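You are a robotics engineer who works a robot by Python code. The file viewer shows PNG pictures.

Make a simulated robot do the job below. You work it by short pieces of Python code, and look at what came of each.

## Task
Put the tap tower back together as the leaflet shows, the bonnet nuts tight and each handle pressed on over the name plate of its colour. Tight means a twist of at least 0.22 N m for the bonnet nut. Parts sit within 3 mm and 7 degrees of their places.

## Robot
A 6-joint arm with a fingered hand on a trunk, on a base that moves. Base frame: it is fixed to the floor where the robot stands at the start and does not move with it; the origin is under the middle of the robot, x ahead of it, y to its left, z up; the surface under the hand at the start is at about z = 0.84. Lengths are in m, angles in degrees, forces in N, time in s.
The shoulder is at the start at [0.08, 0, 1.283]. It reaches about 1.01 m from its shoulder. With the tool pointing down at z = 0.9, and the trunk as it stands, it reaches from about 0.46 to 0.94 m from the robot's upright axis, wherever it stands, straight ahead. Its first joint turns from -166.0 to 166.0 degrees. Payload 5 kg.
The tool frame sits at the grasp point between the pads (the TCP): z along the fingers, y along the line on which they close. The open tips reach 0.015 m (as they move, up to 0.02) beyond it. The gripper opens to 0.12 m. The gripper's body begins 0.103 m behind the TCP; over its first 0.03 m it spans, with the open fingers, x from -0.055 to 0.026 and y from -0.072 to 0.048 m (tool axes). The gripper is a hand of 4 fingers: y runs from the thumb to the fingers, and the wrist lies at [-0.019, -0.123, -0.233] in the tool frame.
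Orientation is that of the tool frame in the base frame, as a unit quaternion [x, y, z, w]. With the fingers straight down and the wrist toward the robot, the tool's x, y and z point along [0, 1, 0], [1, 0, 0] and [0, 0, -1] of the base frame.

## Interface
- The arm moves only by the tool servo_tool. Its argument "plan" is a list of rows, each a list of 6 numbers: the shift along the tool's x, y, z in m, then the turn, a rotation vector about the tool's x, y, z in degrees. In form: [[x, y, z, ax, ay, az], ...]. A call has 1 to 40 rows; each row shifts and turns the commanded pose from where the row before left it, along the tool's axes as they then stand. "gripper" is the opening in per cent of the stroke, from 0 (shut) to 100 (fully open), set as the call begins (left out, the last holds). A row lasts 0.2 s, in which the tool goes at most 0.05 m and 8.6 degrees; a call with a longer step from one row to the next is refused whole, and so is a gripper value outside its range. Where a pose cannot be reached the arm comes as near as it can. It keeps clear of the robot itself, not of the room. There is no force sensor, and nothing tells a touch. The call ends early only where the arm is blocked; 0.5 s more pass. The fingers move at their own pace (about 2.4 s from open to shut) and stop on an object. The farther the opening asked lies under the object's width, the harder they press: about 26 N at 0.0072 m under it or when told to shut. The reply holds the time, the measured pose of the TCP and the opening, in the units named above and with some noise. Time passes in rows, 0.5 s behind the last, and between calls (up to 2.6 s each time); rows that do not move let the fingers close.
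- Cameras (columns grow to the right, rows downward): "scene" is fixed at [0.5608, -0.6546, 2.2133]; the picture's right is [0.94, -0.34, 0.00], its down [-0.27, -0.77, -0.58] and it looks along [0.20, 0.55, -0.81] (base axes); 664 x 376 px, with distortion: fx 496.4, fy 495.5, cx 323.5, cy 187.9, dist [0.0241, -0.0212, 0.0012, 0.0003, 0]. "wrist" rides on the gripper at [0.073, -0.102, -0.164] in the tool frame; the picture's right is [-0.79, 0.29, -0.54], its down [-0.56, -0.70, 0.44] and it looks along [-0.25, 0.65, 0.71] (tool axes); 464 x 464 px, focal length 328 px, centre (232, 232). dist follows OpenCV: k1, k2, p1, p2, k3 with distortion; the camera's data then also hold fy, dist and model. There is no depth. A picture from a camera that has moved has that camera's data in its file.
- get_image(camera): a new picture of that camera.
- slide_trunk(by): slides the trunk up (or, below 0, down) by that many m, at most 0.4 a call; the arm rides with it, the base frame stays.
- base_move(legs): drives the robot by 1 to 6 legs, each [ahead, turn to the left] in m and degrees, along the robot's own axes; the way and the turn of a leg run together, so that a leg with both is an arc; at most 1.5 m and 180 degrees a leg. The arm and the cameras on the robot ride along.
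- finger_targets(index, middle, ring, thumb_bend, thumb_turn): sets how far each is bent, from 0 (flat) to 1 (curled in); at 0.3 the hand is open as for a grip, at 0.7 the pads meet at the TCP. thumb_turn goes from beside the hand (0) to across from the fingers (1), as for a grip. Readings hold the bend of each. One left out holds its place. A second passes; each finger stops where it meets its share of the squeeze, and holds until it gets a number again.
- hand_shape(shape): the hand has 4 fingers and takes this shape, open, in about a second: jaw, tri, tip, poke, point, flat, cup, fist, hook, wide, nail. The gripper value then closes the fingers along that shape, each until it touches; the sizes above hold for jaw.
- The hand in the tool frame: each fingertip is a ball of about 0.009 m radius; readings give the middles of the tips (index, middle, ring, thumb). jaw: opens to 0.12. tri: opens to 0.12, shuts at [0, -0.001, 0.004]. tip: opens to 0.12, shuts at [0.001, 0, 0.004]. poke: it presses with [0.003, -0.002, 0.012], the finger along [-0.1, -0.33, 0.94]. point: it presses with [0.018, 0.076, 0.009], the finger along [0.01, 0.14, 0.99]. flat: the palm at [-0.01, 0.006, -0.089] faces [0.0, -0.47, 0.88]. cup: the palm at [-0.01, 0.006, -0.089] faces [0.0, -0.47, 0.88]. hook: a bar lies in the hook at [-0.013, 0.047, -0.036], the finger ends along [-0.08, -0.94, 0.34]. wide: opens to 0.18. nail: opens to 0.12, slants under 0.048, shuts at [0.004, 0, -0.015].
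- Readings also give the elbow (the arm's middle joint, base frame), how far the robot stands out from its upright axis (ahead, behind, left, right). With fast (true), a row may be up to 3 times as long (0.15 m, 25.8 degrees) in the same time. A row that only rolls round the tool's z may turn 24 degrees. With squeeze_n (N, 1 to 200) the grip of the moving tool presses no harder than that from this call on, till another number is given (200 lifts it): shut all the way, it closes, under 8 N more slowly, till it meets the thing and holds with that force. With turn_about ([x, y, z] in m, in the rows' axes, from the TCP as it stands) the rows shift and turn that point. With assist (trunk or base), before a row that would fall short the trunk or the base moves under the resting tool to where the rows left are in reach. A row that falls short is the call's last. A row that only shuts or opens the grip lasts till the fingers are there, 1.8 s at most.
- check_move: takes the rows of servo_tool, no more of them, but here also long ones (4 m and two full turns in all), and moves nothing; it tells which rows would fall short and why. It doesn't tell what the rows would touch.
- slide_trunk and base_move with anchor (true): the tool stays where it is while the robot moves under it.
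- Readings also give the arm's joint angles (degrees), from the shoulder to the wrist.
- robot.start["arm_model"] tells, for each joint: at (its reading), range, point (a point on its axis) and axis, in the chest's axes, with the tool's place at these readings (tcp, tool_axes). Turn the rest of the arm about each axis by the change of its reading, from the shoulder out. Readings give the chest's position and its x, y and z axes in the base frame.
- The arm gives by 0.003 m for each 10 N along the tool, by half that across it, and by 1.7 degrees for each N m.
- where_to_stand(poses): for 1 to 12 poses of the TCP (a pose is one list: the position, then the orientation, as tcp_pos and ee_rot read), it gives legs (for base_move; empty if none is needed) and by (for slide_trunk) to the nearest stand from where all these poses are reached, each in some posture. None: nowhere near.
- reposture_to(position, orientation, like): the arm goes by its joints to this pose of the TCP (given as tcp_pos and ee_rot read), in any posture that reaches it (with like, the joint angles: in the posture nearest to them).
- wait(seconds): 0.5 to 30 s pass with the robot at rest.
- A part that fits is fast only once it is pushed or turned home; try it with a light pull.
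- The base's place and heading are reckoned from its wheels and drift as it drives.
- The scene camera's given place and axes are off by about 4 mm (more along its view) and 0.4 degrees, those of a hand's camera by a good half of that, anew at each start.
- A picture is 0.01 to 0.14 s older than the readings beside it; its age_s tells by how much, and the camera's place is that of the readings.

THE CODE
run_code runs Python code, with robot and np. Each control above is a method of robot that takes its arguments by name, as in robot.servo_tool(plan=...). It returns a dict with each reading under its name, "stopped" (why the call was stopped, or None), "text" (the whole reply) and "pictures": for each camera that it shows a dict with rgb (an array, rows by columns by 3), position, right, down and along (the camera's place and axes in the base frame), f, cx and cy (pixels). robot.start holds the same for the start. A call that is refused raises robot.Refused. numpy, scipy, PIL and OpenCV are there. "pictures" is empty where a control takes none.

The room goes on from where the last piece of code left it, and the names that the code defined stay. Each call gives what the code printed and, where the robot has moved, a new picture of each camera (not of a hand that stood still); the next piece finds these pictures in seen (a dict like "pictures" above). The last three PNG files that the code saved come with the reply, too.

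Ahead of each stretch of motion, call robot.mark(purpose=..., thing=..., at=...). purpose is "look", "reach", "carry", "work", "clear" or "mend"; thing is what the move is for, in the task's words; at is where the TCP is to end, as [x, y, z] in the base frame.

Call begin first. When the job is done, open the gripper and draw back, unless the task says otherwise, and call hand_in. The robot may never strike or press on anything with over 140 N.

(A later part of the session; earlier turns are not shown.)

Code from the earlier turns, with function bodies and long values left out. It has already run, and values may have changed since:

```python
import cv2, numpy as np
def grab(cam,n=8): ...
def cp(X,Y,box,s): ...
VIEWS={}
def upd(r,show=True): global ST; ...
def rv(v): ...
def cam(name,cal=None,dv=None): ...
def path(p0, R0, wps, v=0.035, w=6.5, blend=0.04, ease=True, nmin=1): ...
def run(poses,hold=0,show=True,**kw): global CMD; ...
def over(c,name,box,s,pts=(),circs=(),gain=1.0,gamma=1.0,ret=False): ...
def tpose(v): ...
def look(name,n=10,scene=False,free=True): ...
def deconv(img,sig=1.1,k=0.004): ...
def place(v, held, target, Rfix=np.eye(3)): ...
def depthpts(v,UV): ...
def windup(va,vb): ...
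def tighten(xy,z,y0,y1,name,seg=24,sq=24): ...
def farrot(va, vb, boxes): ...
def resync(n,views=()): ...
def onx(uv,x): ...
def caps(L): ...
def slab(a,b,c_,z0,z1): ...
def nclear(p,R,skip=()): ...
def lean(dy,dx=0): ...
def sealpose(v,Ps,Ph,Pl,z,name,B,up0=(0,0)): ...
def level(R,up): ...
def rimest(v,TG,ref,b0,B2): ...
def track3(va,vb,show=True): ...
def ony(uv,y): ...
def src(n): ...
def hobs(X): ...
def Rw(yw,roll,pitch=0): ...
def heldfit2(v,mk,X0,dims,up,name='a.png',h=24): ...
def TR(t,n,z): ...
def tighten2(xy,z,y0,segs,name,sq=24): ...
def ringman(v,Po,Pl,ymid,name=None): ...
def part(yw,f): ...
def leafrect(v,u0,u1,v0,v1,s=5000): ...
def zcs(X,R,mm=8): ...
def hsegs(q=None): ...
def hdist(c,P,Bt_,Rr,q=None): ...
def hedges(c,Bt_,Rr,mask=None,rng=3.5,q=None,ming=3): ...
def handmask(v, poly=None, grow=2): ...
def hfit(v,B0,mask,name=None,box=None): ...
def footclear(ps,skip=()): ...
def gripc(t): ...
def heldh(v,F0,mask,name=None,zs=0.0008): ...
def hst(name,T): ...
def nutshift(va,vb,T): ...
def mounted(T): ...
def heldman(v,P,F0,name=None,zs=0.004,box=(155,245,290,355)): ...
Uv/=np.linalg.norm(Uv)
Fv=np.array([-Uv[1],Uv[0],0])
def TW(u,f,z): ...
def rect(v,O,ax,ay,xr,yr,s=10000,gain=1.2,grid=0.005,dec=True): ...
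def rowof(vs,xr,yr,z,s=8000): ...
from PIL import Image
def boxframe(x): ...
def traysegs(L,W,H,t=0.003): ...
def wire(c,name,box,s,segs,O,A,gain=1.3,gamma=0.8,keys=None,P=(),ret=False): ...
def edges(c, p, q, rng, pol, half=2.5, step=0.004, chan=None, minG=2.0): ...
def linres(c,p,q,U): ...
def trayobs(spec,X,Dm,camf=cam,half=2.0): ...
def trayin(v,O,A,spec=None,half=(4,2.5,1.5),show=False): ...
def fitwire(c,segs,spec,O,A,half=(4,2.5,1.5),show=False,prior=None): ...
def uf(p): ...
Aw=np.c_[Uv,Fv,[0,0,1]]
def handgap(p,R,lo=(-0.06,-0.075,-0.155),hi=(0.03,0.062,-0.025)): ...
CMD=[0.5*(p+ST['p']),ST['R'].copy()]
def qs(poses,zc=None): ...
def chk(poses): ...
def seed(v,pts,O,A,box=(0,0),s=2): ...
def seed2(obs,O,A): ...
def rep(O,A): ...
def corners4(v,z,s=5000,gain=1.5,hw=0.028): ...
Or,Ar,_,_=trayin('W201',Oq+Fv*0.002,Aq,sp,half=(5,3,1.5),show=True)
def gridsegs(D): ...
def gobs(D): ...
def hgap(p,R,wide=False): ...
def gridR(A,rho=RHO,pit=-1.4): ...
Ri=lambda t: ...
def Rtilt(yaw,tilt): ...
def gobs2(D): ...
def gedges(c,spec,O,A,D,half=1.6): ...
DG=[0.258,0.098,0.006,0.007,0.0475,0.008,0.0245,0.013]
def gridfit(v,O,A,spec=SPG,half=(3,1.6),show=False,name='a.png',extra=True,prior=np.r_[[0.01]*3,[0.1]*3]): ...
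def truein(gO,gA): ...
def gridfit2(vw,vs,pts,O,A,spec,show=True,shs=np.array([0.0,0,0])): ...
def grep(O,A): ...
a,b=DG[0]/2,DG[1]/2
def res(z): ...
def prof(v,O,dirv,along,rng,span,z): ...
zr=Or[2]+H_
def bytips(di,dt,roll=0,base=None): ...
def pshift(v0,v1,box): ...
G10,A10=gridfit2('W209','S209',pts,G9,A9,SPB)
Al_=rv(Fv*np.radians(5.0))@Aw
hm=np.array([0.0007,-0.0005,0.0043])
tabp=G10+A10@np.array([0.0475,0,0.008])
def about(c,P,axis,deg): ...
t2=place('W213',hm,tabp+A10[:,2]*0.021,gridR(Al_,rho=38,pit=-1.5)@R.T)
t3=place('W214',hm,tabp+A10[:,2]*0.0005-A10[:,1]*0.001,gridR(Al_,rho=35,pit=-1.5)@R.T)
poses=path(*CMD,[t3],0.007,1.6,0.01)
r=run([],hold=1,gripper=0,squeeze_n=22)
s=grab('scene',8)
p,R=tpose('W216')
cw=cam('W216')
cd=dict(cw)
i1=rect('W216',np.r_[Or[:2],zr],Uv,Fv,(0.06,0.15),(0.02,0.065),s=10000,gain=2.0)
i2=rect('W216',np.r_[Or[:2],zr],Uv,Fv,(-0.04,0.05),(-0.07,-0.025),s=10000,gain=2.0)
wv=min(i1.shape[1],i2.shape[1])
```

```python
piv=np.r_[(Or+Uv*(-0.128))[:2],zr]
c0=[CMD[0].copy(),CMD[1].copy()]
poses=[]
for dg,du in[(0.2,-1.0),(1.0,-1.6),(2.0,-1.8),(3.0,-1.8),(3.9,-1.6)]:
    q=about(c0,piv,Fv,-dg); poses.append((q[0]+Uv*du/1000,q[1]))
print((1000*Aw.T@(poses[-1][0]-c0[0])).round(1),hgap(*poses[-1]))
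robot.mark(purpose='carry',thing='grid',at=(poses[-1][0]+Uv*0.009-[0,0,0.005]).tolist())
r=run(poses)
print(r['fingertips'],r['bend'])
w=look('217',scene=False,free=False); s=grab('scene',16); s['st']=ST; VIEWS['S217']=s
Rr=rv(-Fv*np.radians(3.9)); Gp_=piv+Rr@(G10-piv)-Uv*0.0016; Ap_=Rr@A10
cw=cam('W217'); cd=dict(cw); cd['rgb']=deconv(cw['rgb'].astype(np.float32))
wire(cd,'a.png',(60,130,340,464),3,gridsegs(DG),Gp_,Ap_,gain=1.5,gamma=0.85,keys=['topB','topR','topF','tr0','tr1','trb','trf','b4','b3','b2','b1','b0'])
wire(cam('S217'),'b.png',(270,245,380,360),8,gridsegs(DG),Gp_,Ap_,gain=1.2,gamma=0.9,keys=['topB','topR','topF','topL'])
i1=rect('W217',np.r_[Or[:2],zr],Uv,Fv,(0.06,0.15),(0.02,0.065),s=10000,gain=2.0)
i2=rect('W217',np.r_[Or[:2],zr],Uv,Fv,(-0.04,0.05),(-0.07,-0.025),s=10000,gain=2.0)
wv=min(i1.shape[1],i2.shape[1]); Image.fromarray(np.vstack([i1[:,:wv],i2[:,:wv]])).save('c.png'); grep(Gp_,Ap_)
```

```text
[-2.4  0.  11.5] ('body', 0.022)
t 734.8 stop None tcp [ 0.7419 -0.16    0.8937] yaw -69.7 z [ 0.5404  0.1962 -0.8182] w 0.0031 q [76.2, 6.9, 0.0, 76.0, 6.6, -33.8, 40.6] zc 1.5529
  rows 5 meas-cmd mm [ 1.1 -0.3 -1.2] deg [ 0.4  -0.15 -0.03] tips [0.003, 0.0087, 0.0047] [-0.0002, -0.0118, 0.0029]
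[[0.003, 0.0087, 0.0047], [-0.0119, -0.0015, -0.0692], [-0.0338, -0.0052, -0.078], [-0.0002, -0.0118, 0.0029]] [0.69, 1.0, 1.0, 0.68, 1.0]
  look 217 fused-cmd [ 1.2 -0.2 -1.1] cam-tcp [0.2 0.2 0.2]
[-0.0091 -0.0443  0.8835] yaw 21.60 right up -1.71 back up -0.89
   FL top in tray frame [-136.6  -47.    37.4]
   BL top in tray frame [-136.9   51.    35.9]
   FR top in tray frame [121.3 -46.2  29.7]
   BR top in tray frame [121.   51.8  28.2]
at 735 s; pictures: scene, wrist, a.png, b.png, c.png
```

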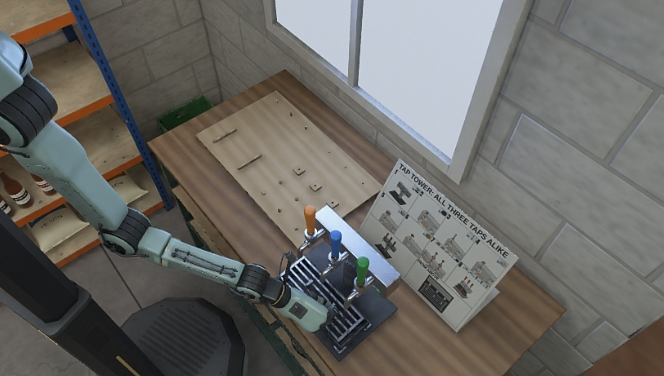

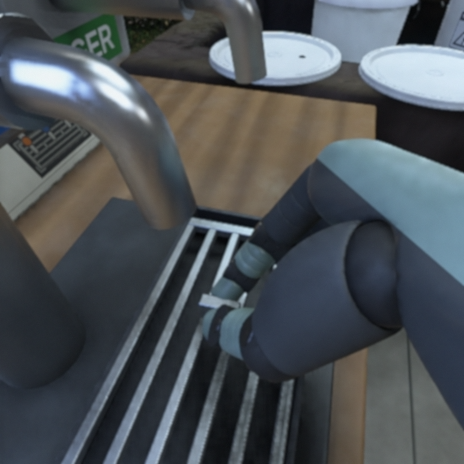

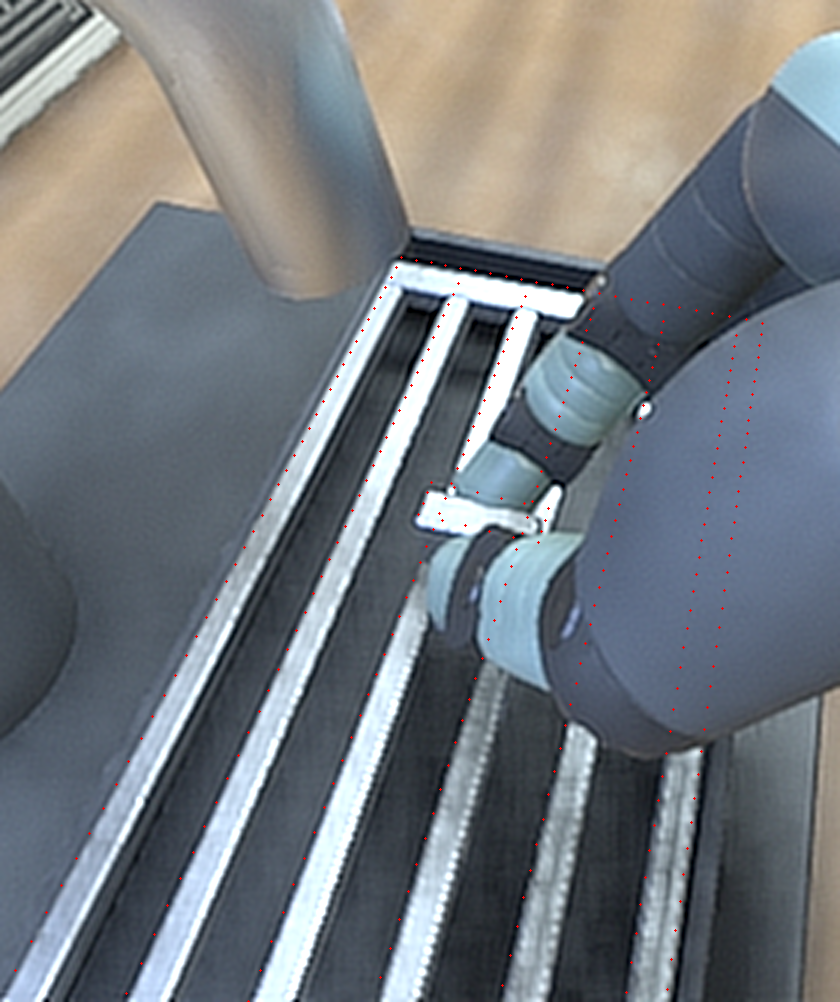

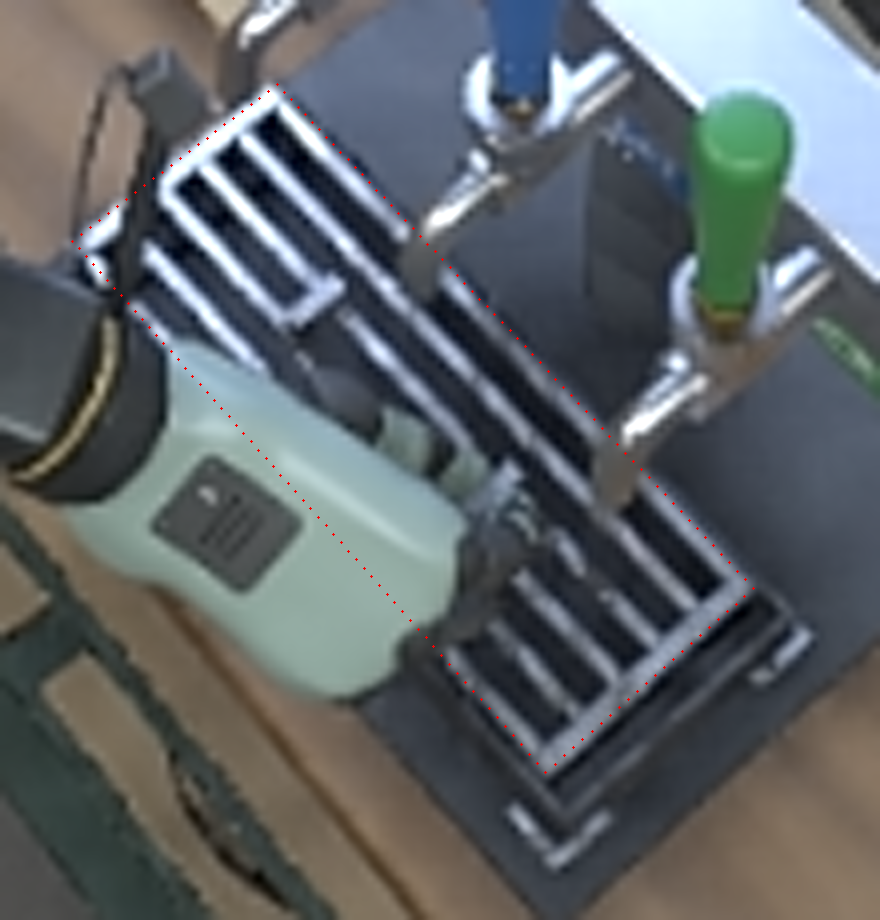

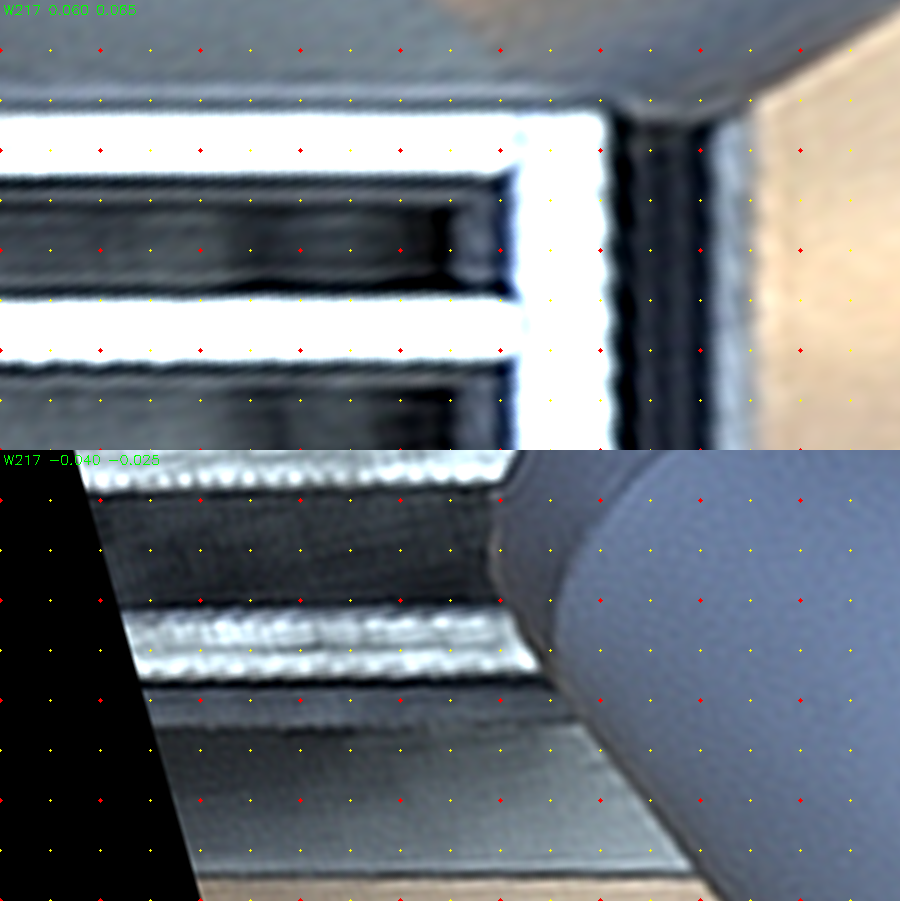

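```python
c0=[CMD[0].copy(),CMD[1].copy()]
poses=[(c0[0]+Uv*du/1000-Fv*0.0003,c0[1]) for du in(1.5,4.5,7.5,9.8,11.2)]
r=run(poses)
print(r['fingertips'],r['bend'])
w=look('218',scene=False,free=False); s=grab('scene',16); s['st']=ST; VIEWS['S218']=s
Gs=np.r_[(Or+Uv*0.0025+Fv*0.0025)[:2],Or[2]+0.026]
cw=cam('W218'); cd=dict(cw); cd['rgb']=deconv(cw['rgb'].astype(np.float32))
wire(cd,'a.png',(60,130,340,464),3,gridsegs(DG),Gs,Aw,gain=1.5,gamma=0.85,keys=['topB','topR','topF','tr0','tr1','trb','trf','b4','b3','b2','b1','b0'])
wire(cam('S218'),'b.png',(270,245,380,360),8,gridsegs(DG),Gs,Aw,gain=1.2,gamma=0.9,keys=['topB','topR','topF','topL'])
Image.fromarray(corners4('S218',0.878,s=8000,gain=1.2)).save('c.png')
```

```text
t 736.2 stop None tcp [ 0.7473 -0.1719  0.8924] yaw -69.6 z [ 0.54    0.1981 -0.818 ] w 0.003 q [77.1, 8.4, 0.0, 74.0, 7.9, -33.4, 38.9] zc 1.5529
  rows 5 meas-cmd mm [ 2.6 -1.6 -2.5] deg [ 0.5  -0.13  0.  ] tips [0.003, 0.0087, 0.0047] [-0.0002, -0.0118, 0.0029]
[[0.003, 0.0087, 0.0047], [-0.0119, -0.0015, -0.0692], [-0.0338, -0.0052, -0.078], [-0.0002, -0.0118, 0.0029]] [0.69, 1.0, 1.0, 0.68, 1.0]
  look 218 fused-cmd [ 2.1 -1.  -2.5] cam-tcp [-1.1  1.3  0.1]
at 736 s; pictures: scene, wrist, a.png, b.png, c.png
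```

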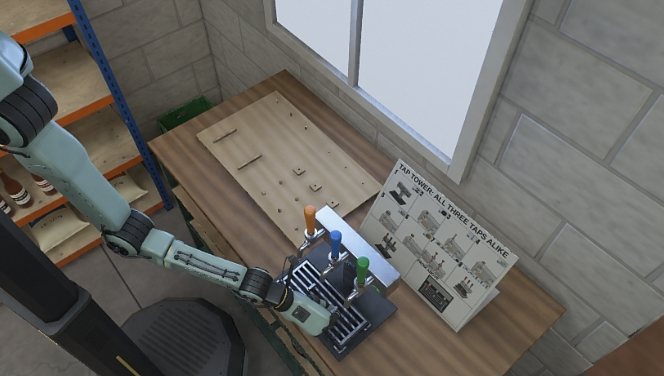

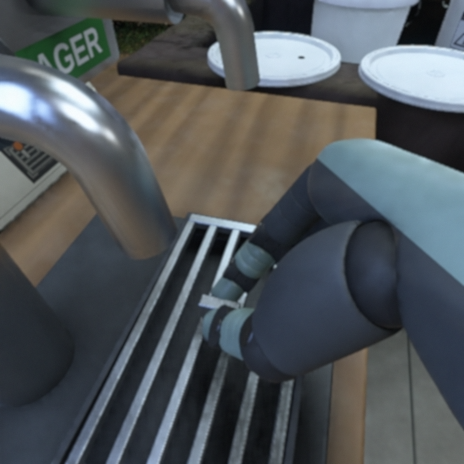

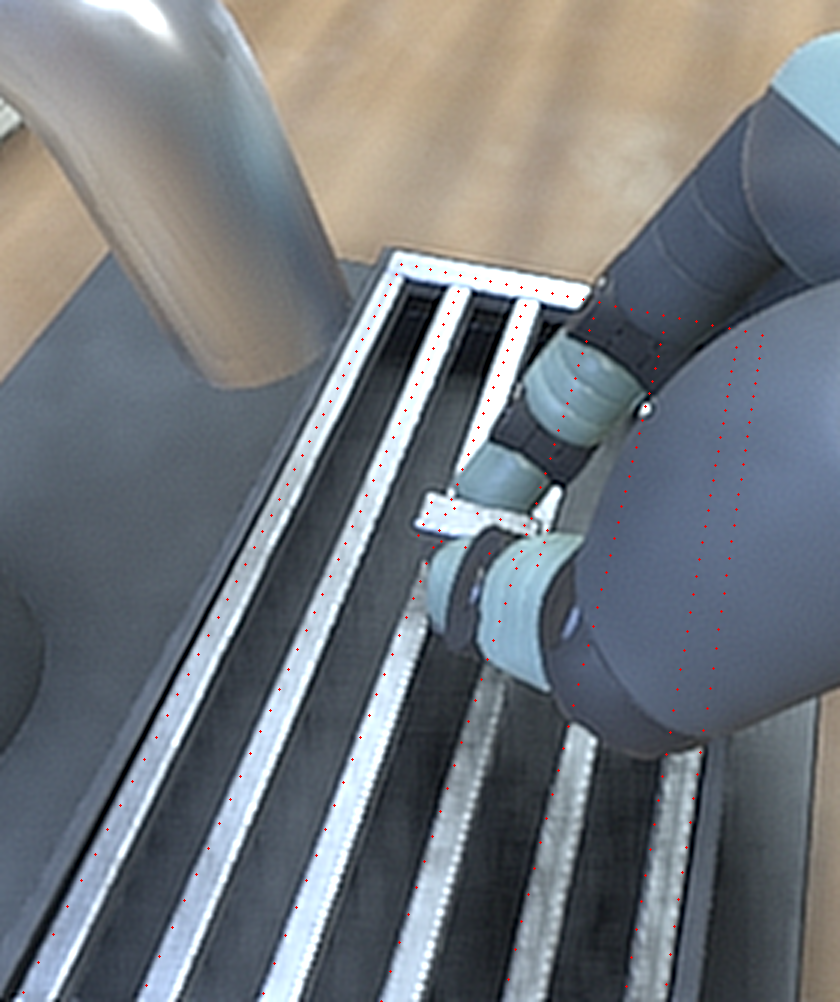

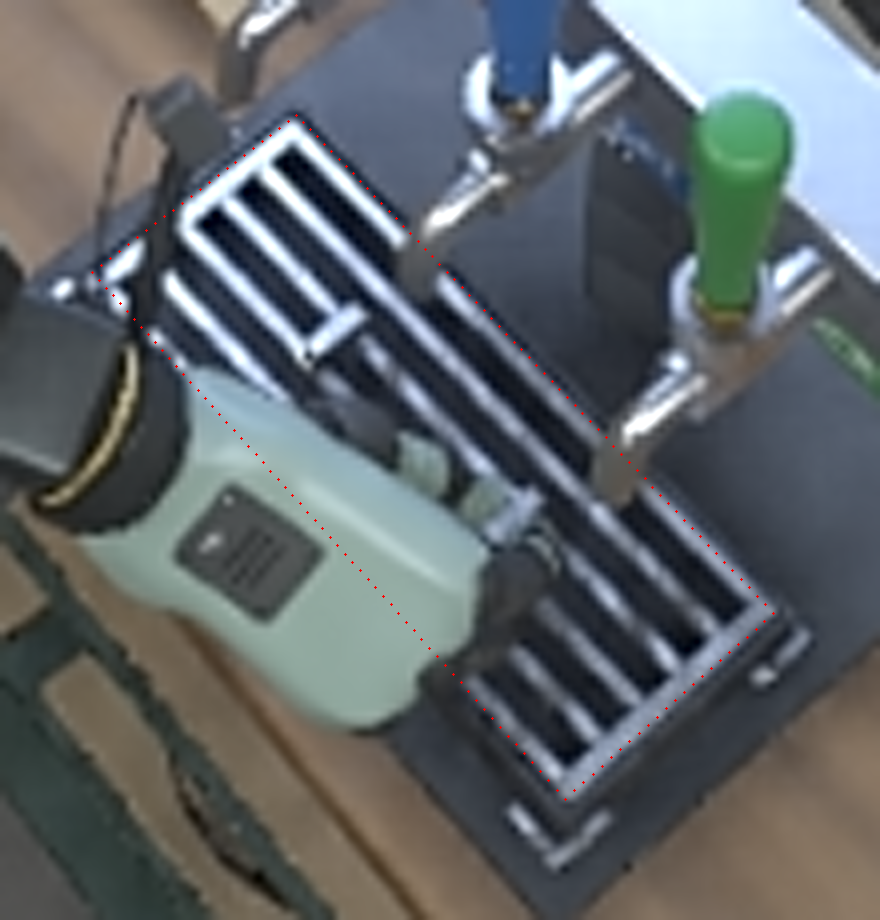

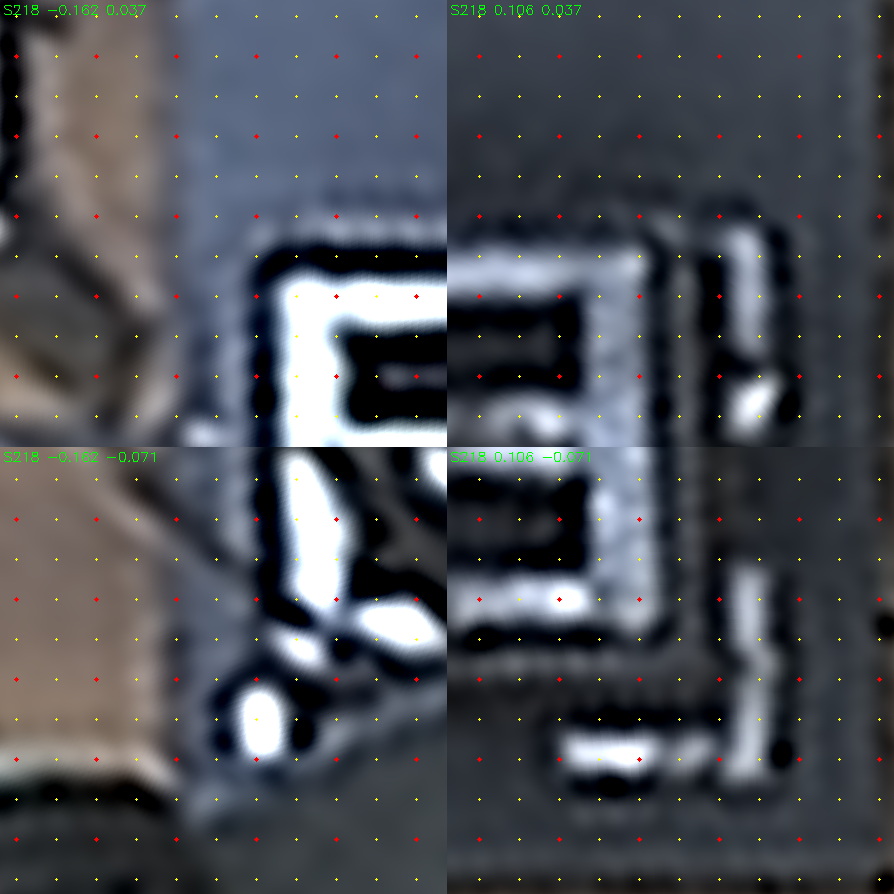

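```python
c0=[CMD[0].copy(),CMD[1].copy()]
poses=[(c0[0]+Uv*du/1000+[0,0,dz/1000],c0[1]) for du,dz in[(-1.2,-1.0),(-2.8,-1.8),(-4.2,-2.2),(-4.8,-2.4)]]
r=run(poses)
w=look('219',scene=False,free=False); s=grab('scene',24); s['st']=ST; VIEWS['S219']=s
def seatview(n):
    cw=cam('W'+n); cd=dict(cw); cd['rgb']=deconv(cw['rgb'].astype(np.float32))
    over(cd,'a.png',(60,130,340,464),3,gain=1.5,gamma=0.85)
    Image.fromarray(corners4('S'+n,0.878,s=8000,gain=1.2)).save('c.png')
    i1=rect('W'+n,np.r_[Or[:2],zr],Uv,Fv,(0.06,0.15),(0.02,0.065),s=10000,gain=1.6)
    i2=rect('W'+n,np.r_[Or[:2],zr],Uv,Fv,(-0.04,0.05),(-0.07,-0.025),s=10000,gain=1.6)
    wv=min(i1.shape[1],i2.shape[1]); Image.fromarray(np.vstack([i1[:,:wv],i2[:,:wv]])).save('b.png')
seatview('219')
```

```text
t 737.1 stop None tcp [ 0.7438 -0.1686  0.8908] yaw -69.7 z [ 0.5404  0.1962 -0.8182] w 0.003 q [76.8, 8.0, 0.0, 74.2, 7.5, -33.1, 39.3] zc 1.5529
  rows 4 meas-cmd mm [ 0.9 -2.8 -1.7] deg [ 0.4  -0.15 -0.03] tips [0.003, 0.0087, 0.0047] [-0.0002, -0.0118, 0.0029]
  look 219 fused-cmd [ 1.3 -2.6 -1.8] cam-tcp [ 0.8  0.3 -0.2]
at 737 s; pictures: scene, wrist, a.png, c.png, b.png
```

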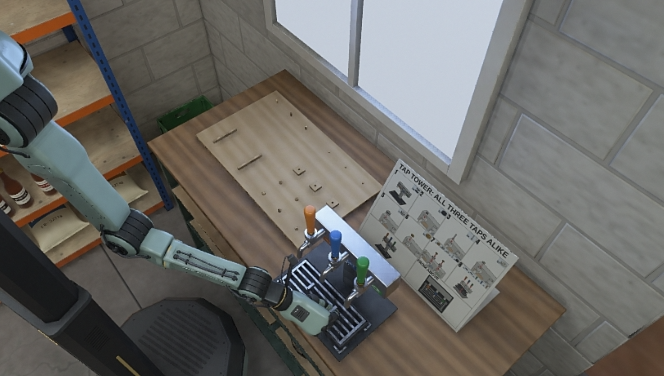

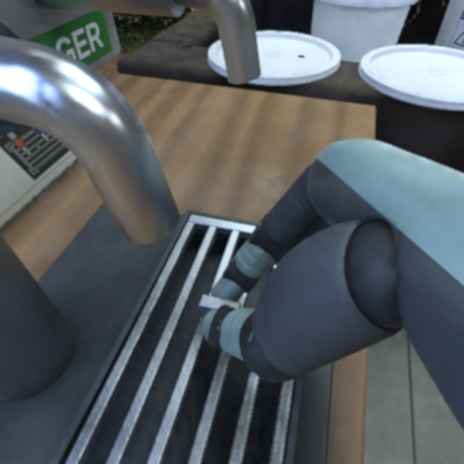

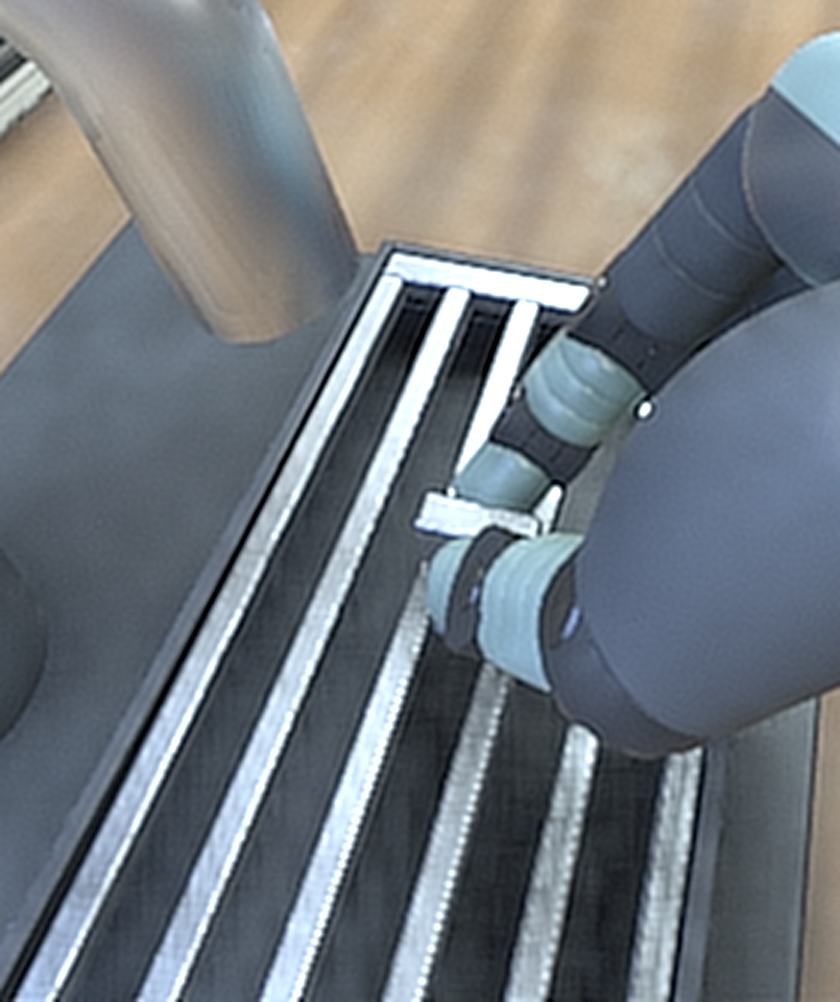

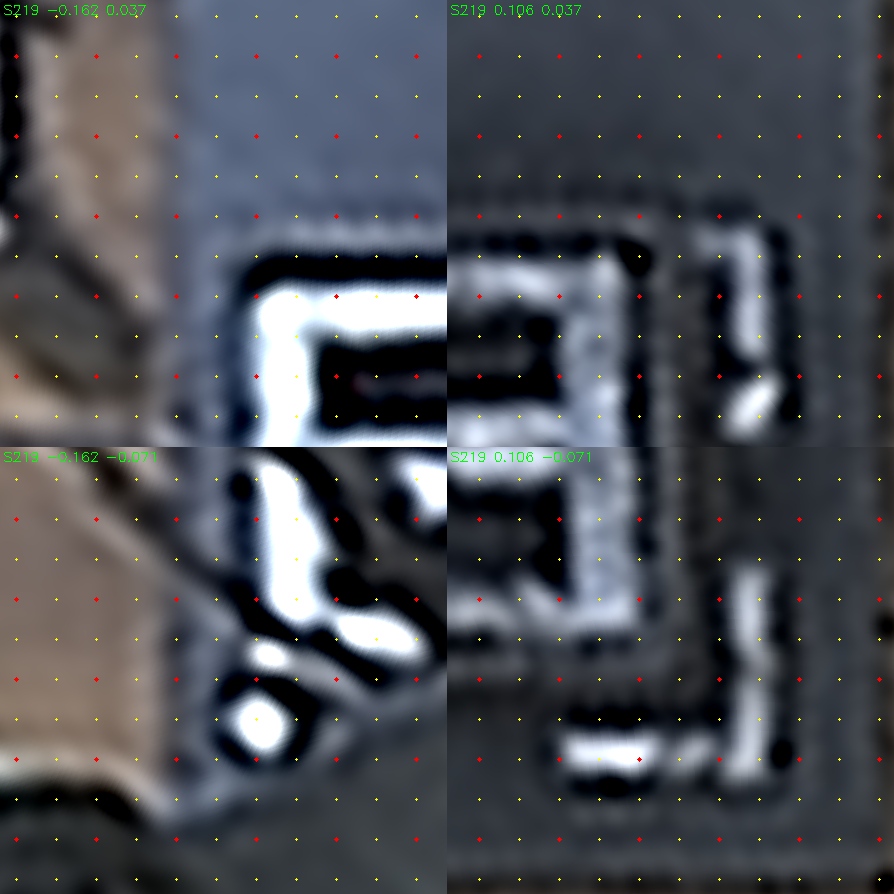

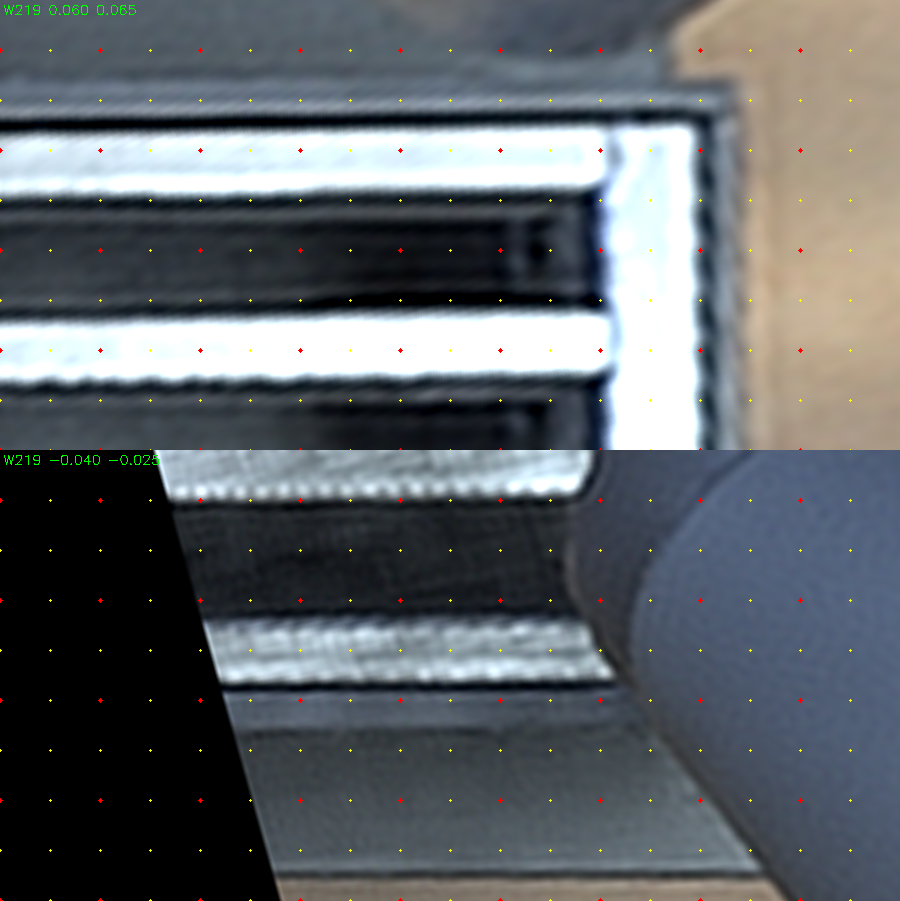

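```python
c0=[CMD[0].copy(),CMD[1].copy()]
poses=[(c0[0]+Uv*du/1000+[0,0,dz/1000],c0[1]) for du,dz in[(0.5,-1.2),(1.0,-2.4)]]
r=run(poses)
print(r['fingertips'])
robot.mark(purpose='clear',thing='grid',at=(CMD[0]+[0,0,0.03]).tolist())
r=run([],hold=1,gripper=20,squeeze_n=200)
print(r['fingertips'])
w=look('220',scene=False,free=False); s=grab('scene',24); s['st']=ST; VIEWS['S220']=s
seatview('220')
```

```text
t 737.8 stop None tcp [ 0.7456 -0.1693  0.8884] yaw -69.6 z [ 0.54    0.1981 -0.818 ] w 0.003 q [76.9, 8.2, 0.0, 73.5, 7.8, -32.7, 39.0] zc 1.5529
  rows 2 meas-cmd mm [ 2.3 -2.6 -1.7] deg [ 0.5  -0.13  0.  ] tips [0.003, 0.0087, 0.0047] [-0.0002, -0.0118, 0.0029]
[[0.003, 0.0087, 0.0047], [-0.0119, -0.0015, -0.0692], [-0.0338, -0.0052, -0.078], [-0.0002, -0.0118, 0.0029]]
t 739.2 stop None tcp [ 0.7453 -0.1694  0.8883] yaw -69.5 z [ 0.5393  0.2005 -0.8179] w 0.0269 q [76.9, 8.2, 0.0, 73.5, 8.0, -32.7, 38.8] zc 1.5529
  rows 1 meas-cmd mm [ 2.  -2.7 -1.8] deg [ 0.58 -0.12  0.15] tips [0.0013, 0.021, 0.0059] [0.0003, -0.0231, 0.0014]
[[0.0013, 0.021, 0.0059], [-0.0114, -0.0045, -0.0605], [-0.0329, -0.0088, -0.0668], [0.0003, -0.0231, 0.0014]]
  look 220 fused-cmd [ 2.7 -1.5 -1.8] cam-tcp [1.4 2.3 0.1]
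at 739 s; pictures: scene, wrist, a.png, c.png, b.png
```

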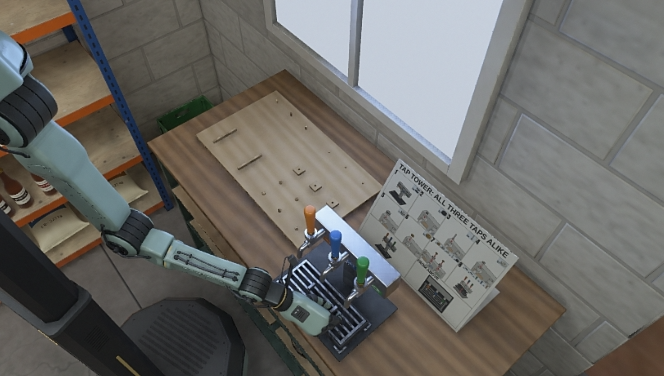

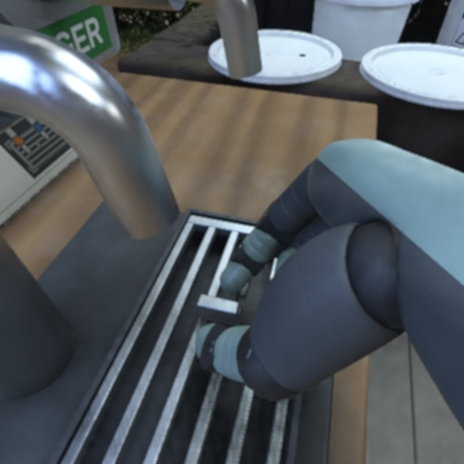

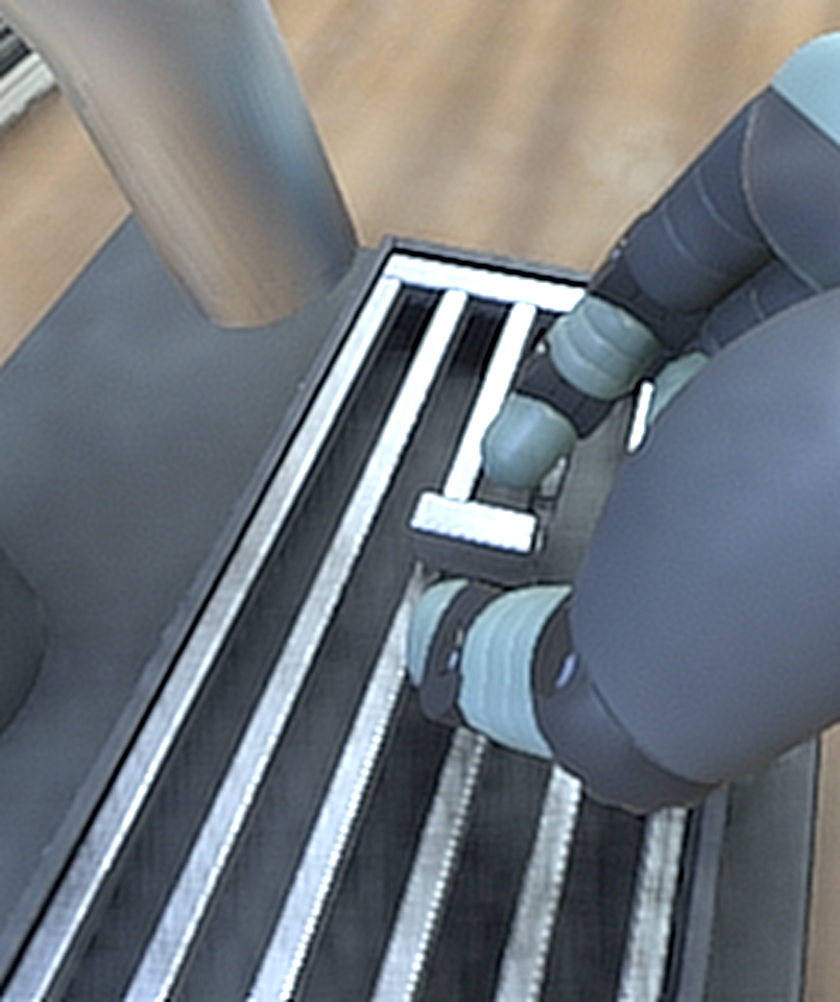

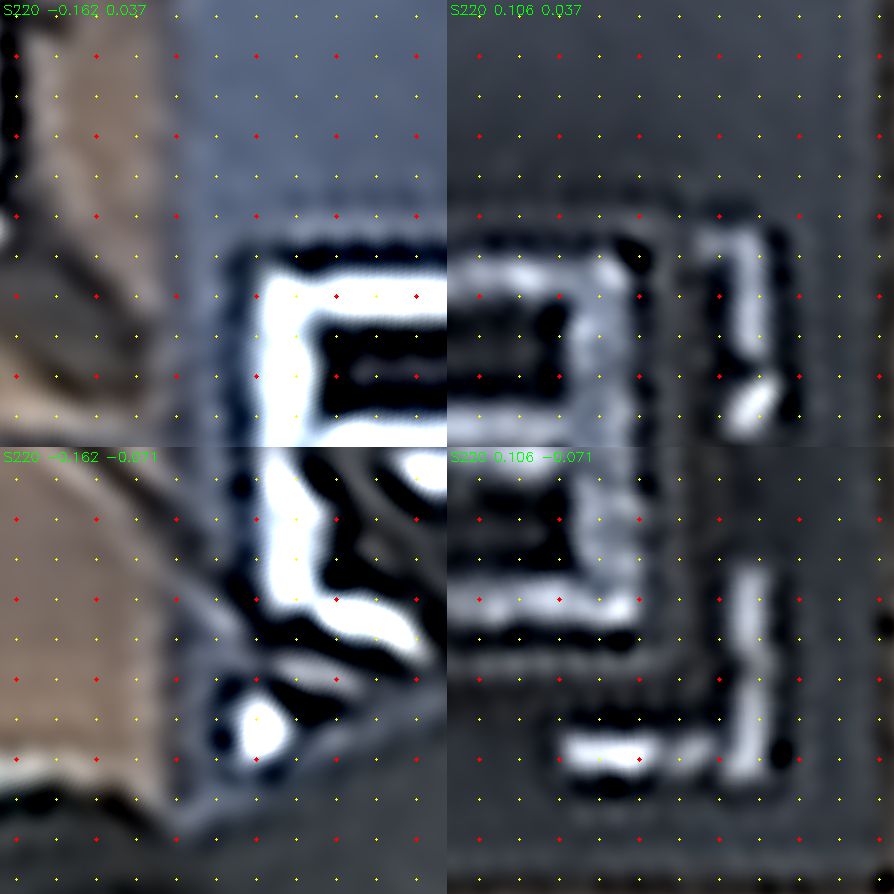

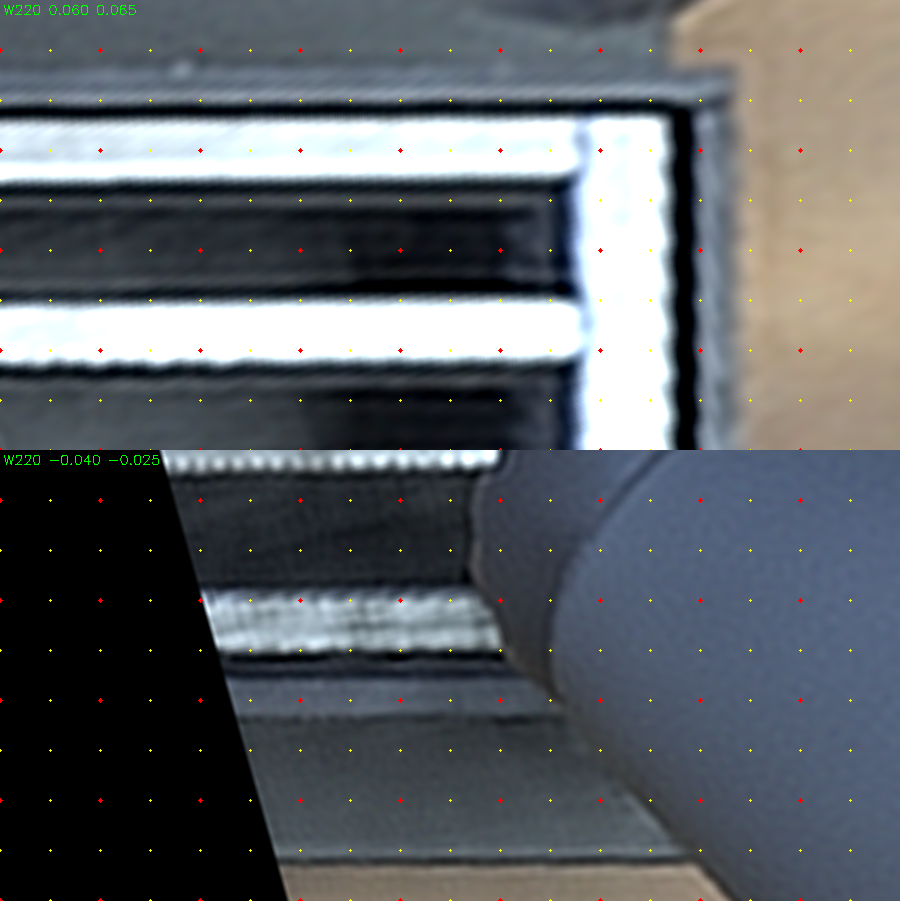

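```python
c0=[CMD[0].copy(),CMD[1].copy()]
e1=(c0[0]+[0,0,0.012]-Fv*0.001,c0[1]); e2=(c0[0]+[0,0,0.042]-Fv*0.035,c0[1]); e3=(TW(0.03,-0.17,0.99),Rtilt(-68.6,30))
pa=path(*CMD,[e1],0.006,3,0.01,ease=False)+path(*e1,[e2],0.015,3,0.01,ease=False); pb=path(*e2,[e3],0.025,3,0.01)
for p_,R_ in pa+pb: print(uf(p_),hgap(p_,R_,True))
rr=chk(pa+pb); assert 'every row' in rr['text']
robot.mark(purpose='clear',thing='grid',at=e3[0].tolist())
r=run(pa)
r=run(pb,hold=2,gripper=100)
w=look('221',scene=False,free=False); s=grab('scene',24); s['st']=ST; VIEWS['S221']=s
over(cam('S221'),'a.png',(255,190,415,370),5,gain=1.2,gamma=0.9)
Image.fromarray(np.clip(w['rgb']*1.3,0,255).astype(np.uint8)).resize((928,928),Image.LANCZOS).save('b.png')
Image.fromarray(corners4('S221',0.878,s=8000,gain=1.2)).save('c.png')
```

```text
[ 0.0452 -0.0506  0.8941] ('body', 0.023)
[ 0.0452 -0.0509  0.8981] ('body', 0.021)
[ 0.0452 -0.0512  0.9021] ('body', 0.019)
[ 0.0452 -0.0597  0.9096] ('body', 0.025)
[ 0.0452 -0.0682  0.9171] ('fing', 0.031)
[ 0.0452 -0.0767  0.9246] ('fing', 0.034)
[ 0.0452 -0.0852  0.9321] ('fing', 0.037)
[ 0.0441 -0.0909  0.936 ] ('fing', 0.039)
[ 0.0421 -0.1022  0.9437] ('fing', 0.044)
[ 0.0391 -0.1191  0.9553] ('fing', 0.052)
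[ 0.0361 -0.1361  0.9669] ('fing', 0.062)
[ 0.033  -0.153   0.9784] ('fing', 0.075)
[ 0.031  -0.1643  0.9861] ('fing', 0.086)
[ 0.03 -0.17  0.99] ('fing', 0.091)
every row is in reach
fingertips at the last pose, as now bent (base frame): [[0.638, -0.216, 0.984], [0.588, -0.208, 1.035], [0.566, -0.212, 1.029], [0.62, -0.176, 0.986]]
t 741.0 stop None tcp [ 0.7113 -0.1797  0.9299] yaw -69.6 z [ 0.54    0.1981 -0.818 ] w 0.0263 q [81.1, 4.4, 0.0, 85.3, 11.3, -41.2, 34.3] zc 1.5529
  rows 7 meas-cmd mm [ 0.6 -0.2 -2.2] deg [ 0.5  -0.13  0.  ] tips [0.0013, 0.021, 0.0059] [0.0003, -0.0223, 0.0031]
t 742.9 stop None tcp [ 0.6272 -0.1973  0.9888] yaw -68.3 z [ 0.4693  0.1864 -0.8631] w 0.1136 q [90.3, -1.0, 0.0, 103.4, 14.2, -57.9, 24.8] zc 1.5529
  rows 9 meas-cmd mm [ 1.  -1.  -1.2] deg [ 0.08 -0.32  0.32] tips [0.0, 0.0663, 0.004] [0.0003, -0.0684, 0.001]
  look 221 fused-cmd [ 1.4 -1.3 -1.7] cam-tcp [ 0.9 -0.6 -1. ]
at 744 s; pictures: scene, wrist, a.png, b.png, c.png
```

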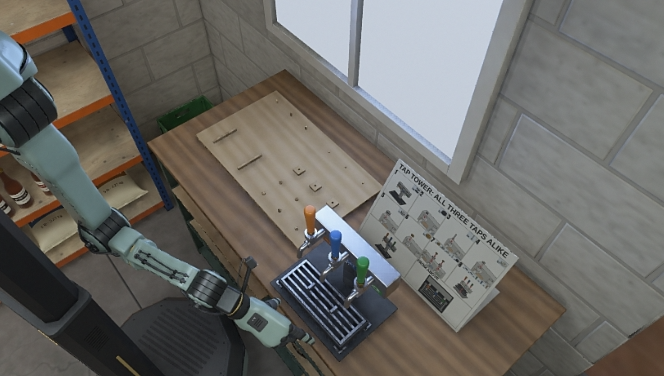

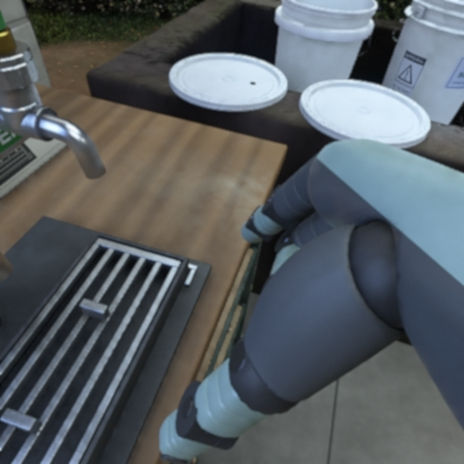

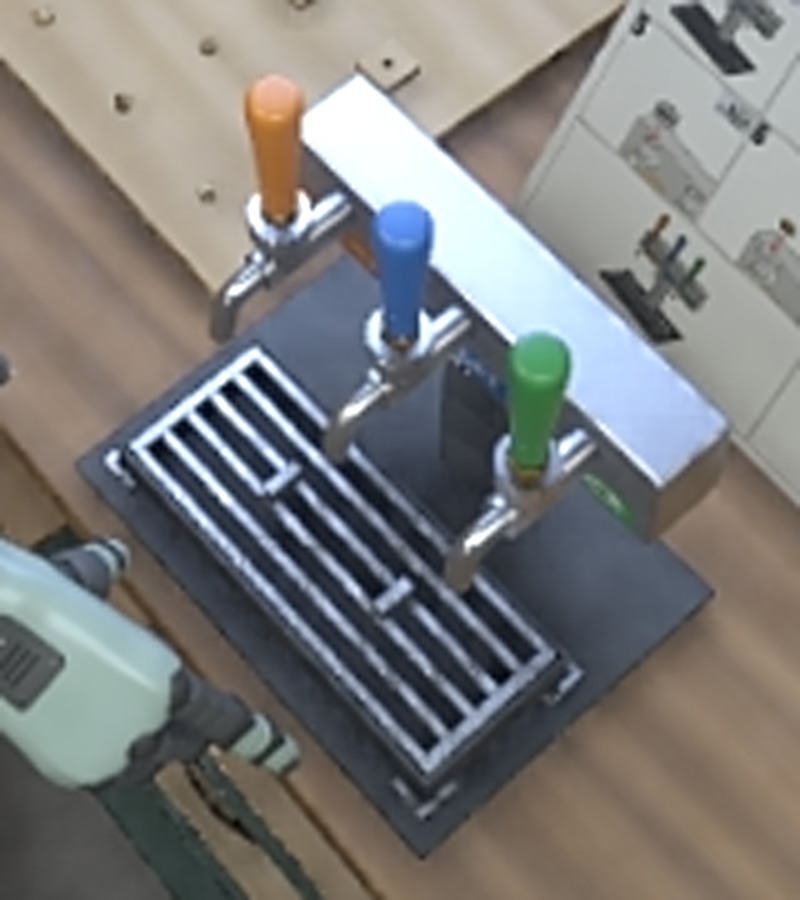

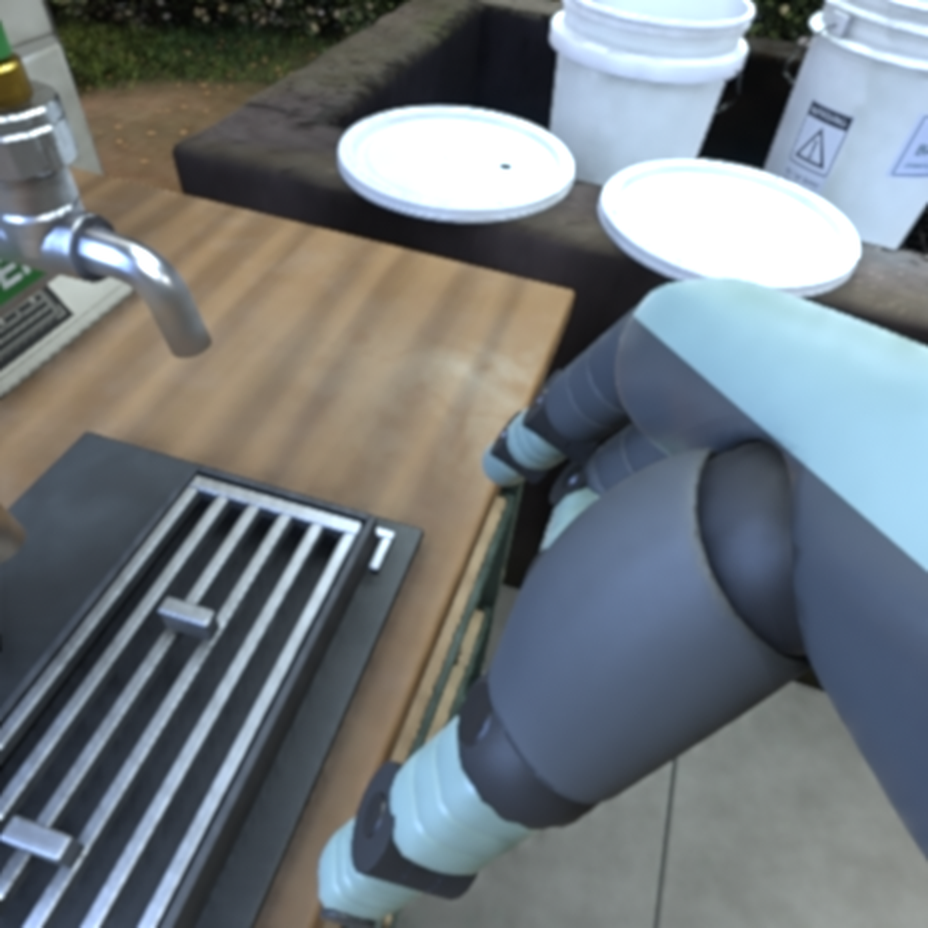

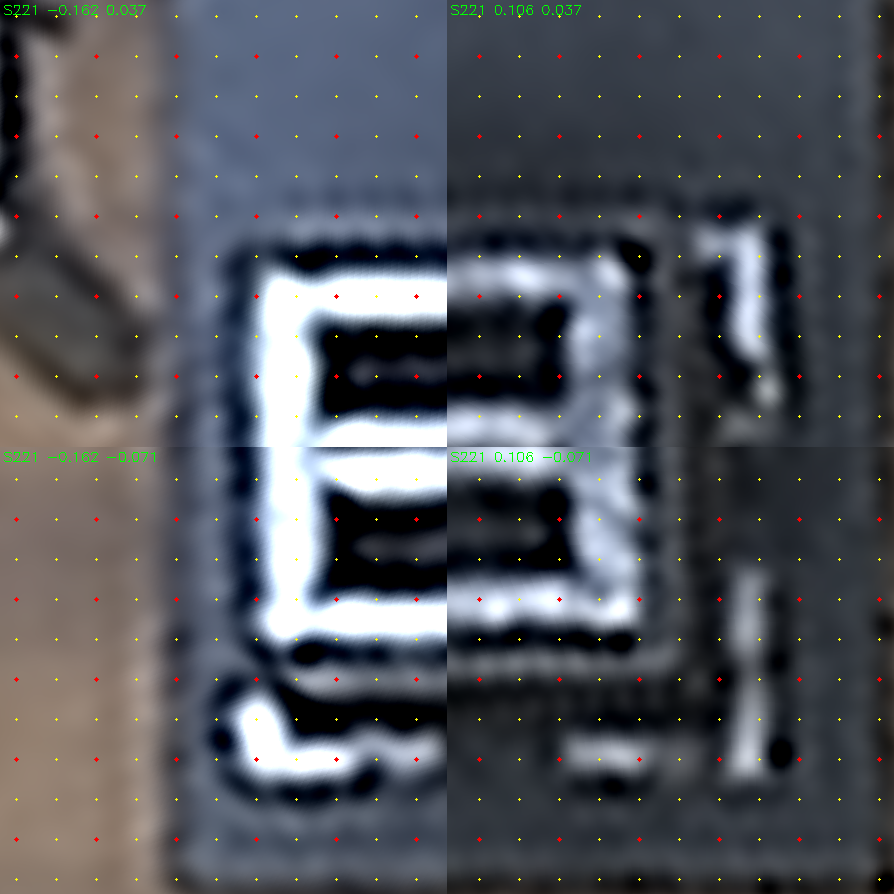

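```python
for nm,bx in[('green handle',(352,252,374,285)),('blue',(326,226,346,250)),('orange',(300,202,320,226))]:
    print(nm,pshift('S185','S221',bx))
k0=[k for k in VIEWS if k[0]=='S'][0]; print(k0)
for nm,bx in[('plate corner',(380,295,402,320)),('leaflet',(420,190,480,240)),('board corner',(262,84,290,104)),('board right',(360,175,385,200))]:
    print(nm,pshift(k0,'S221',bx))
a0=np.clip(VIEWS[k0]['rgb'],0,255).astype(np.uint8); a1=np.clip(VIEWS['S221']['rgb'],0,255).astype(np.uint8)
Image.fromarray(np.vstack([a0,a1])).resize((996,1128),Image.LANCZOS).save('a.png')
cw,cs=cam('W221'),cam('S221')
SPD={'topB':[(0.5,0.95)],'f5':[(0.5,0.95)],'b4':[(0.45,0.95)],'f4':[(0.45,0.95)],'b3':[(0.4,0.62),(0.8,0.95)],'b2':[(0.4,0.62),(0.8,0.95)],'b1':[(0.3,0.95)],'b0':[(0.3,0.95)],'topF':[(0.3,0.95)]}
pts=[(cw,(a,b,0),cp(196,476,(0,0),2),0.7),(cw,(a,-b,0),cp(362,522,(0,0),2),0.7),(cs,(-a,b,0),cp(258,346,(255,190),5),1.5),(cs,(-a,-b,0),cp(129,446,(255,190),5),1.5),(cs,(a,b,0),cp(560,654,(255,190),5),1.5),(cs,(a,-b,0),cp(428,778,(255,190),5),1.5)]
Gf,Af_=gridfit2('W221','S221',pts,Gs,Aw,SPD,show=False); grep(Gf,Af_)
```

```text
green handle [0.   0.02]
blue [-0.   -0.01]
orange [ 0.02 -0.02]
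S1
plate corner [-0.04 -0.04]
leaflet [-0.  0.]
board corner [ 0.65 -0.25]
board right [-0.  0.]
[-0.0005 -0.0442  0.8754] yaw 22.27 right up -0.56 back up 0.65
   FL top in tray frame [-127.4  -48.4   25.5]
   BL top in tray frame [-128.9   49.6   26.6]
   FR top in tray frame [130.6 -44.5  23. ]
   BR top in tray frame [129.1  53.5  24.1]
at 744 s; pictures: a.png
```

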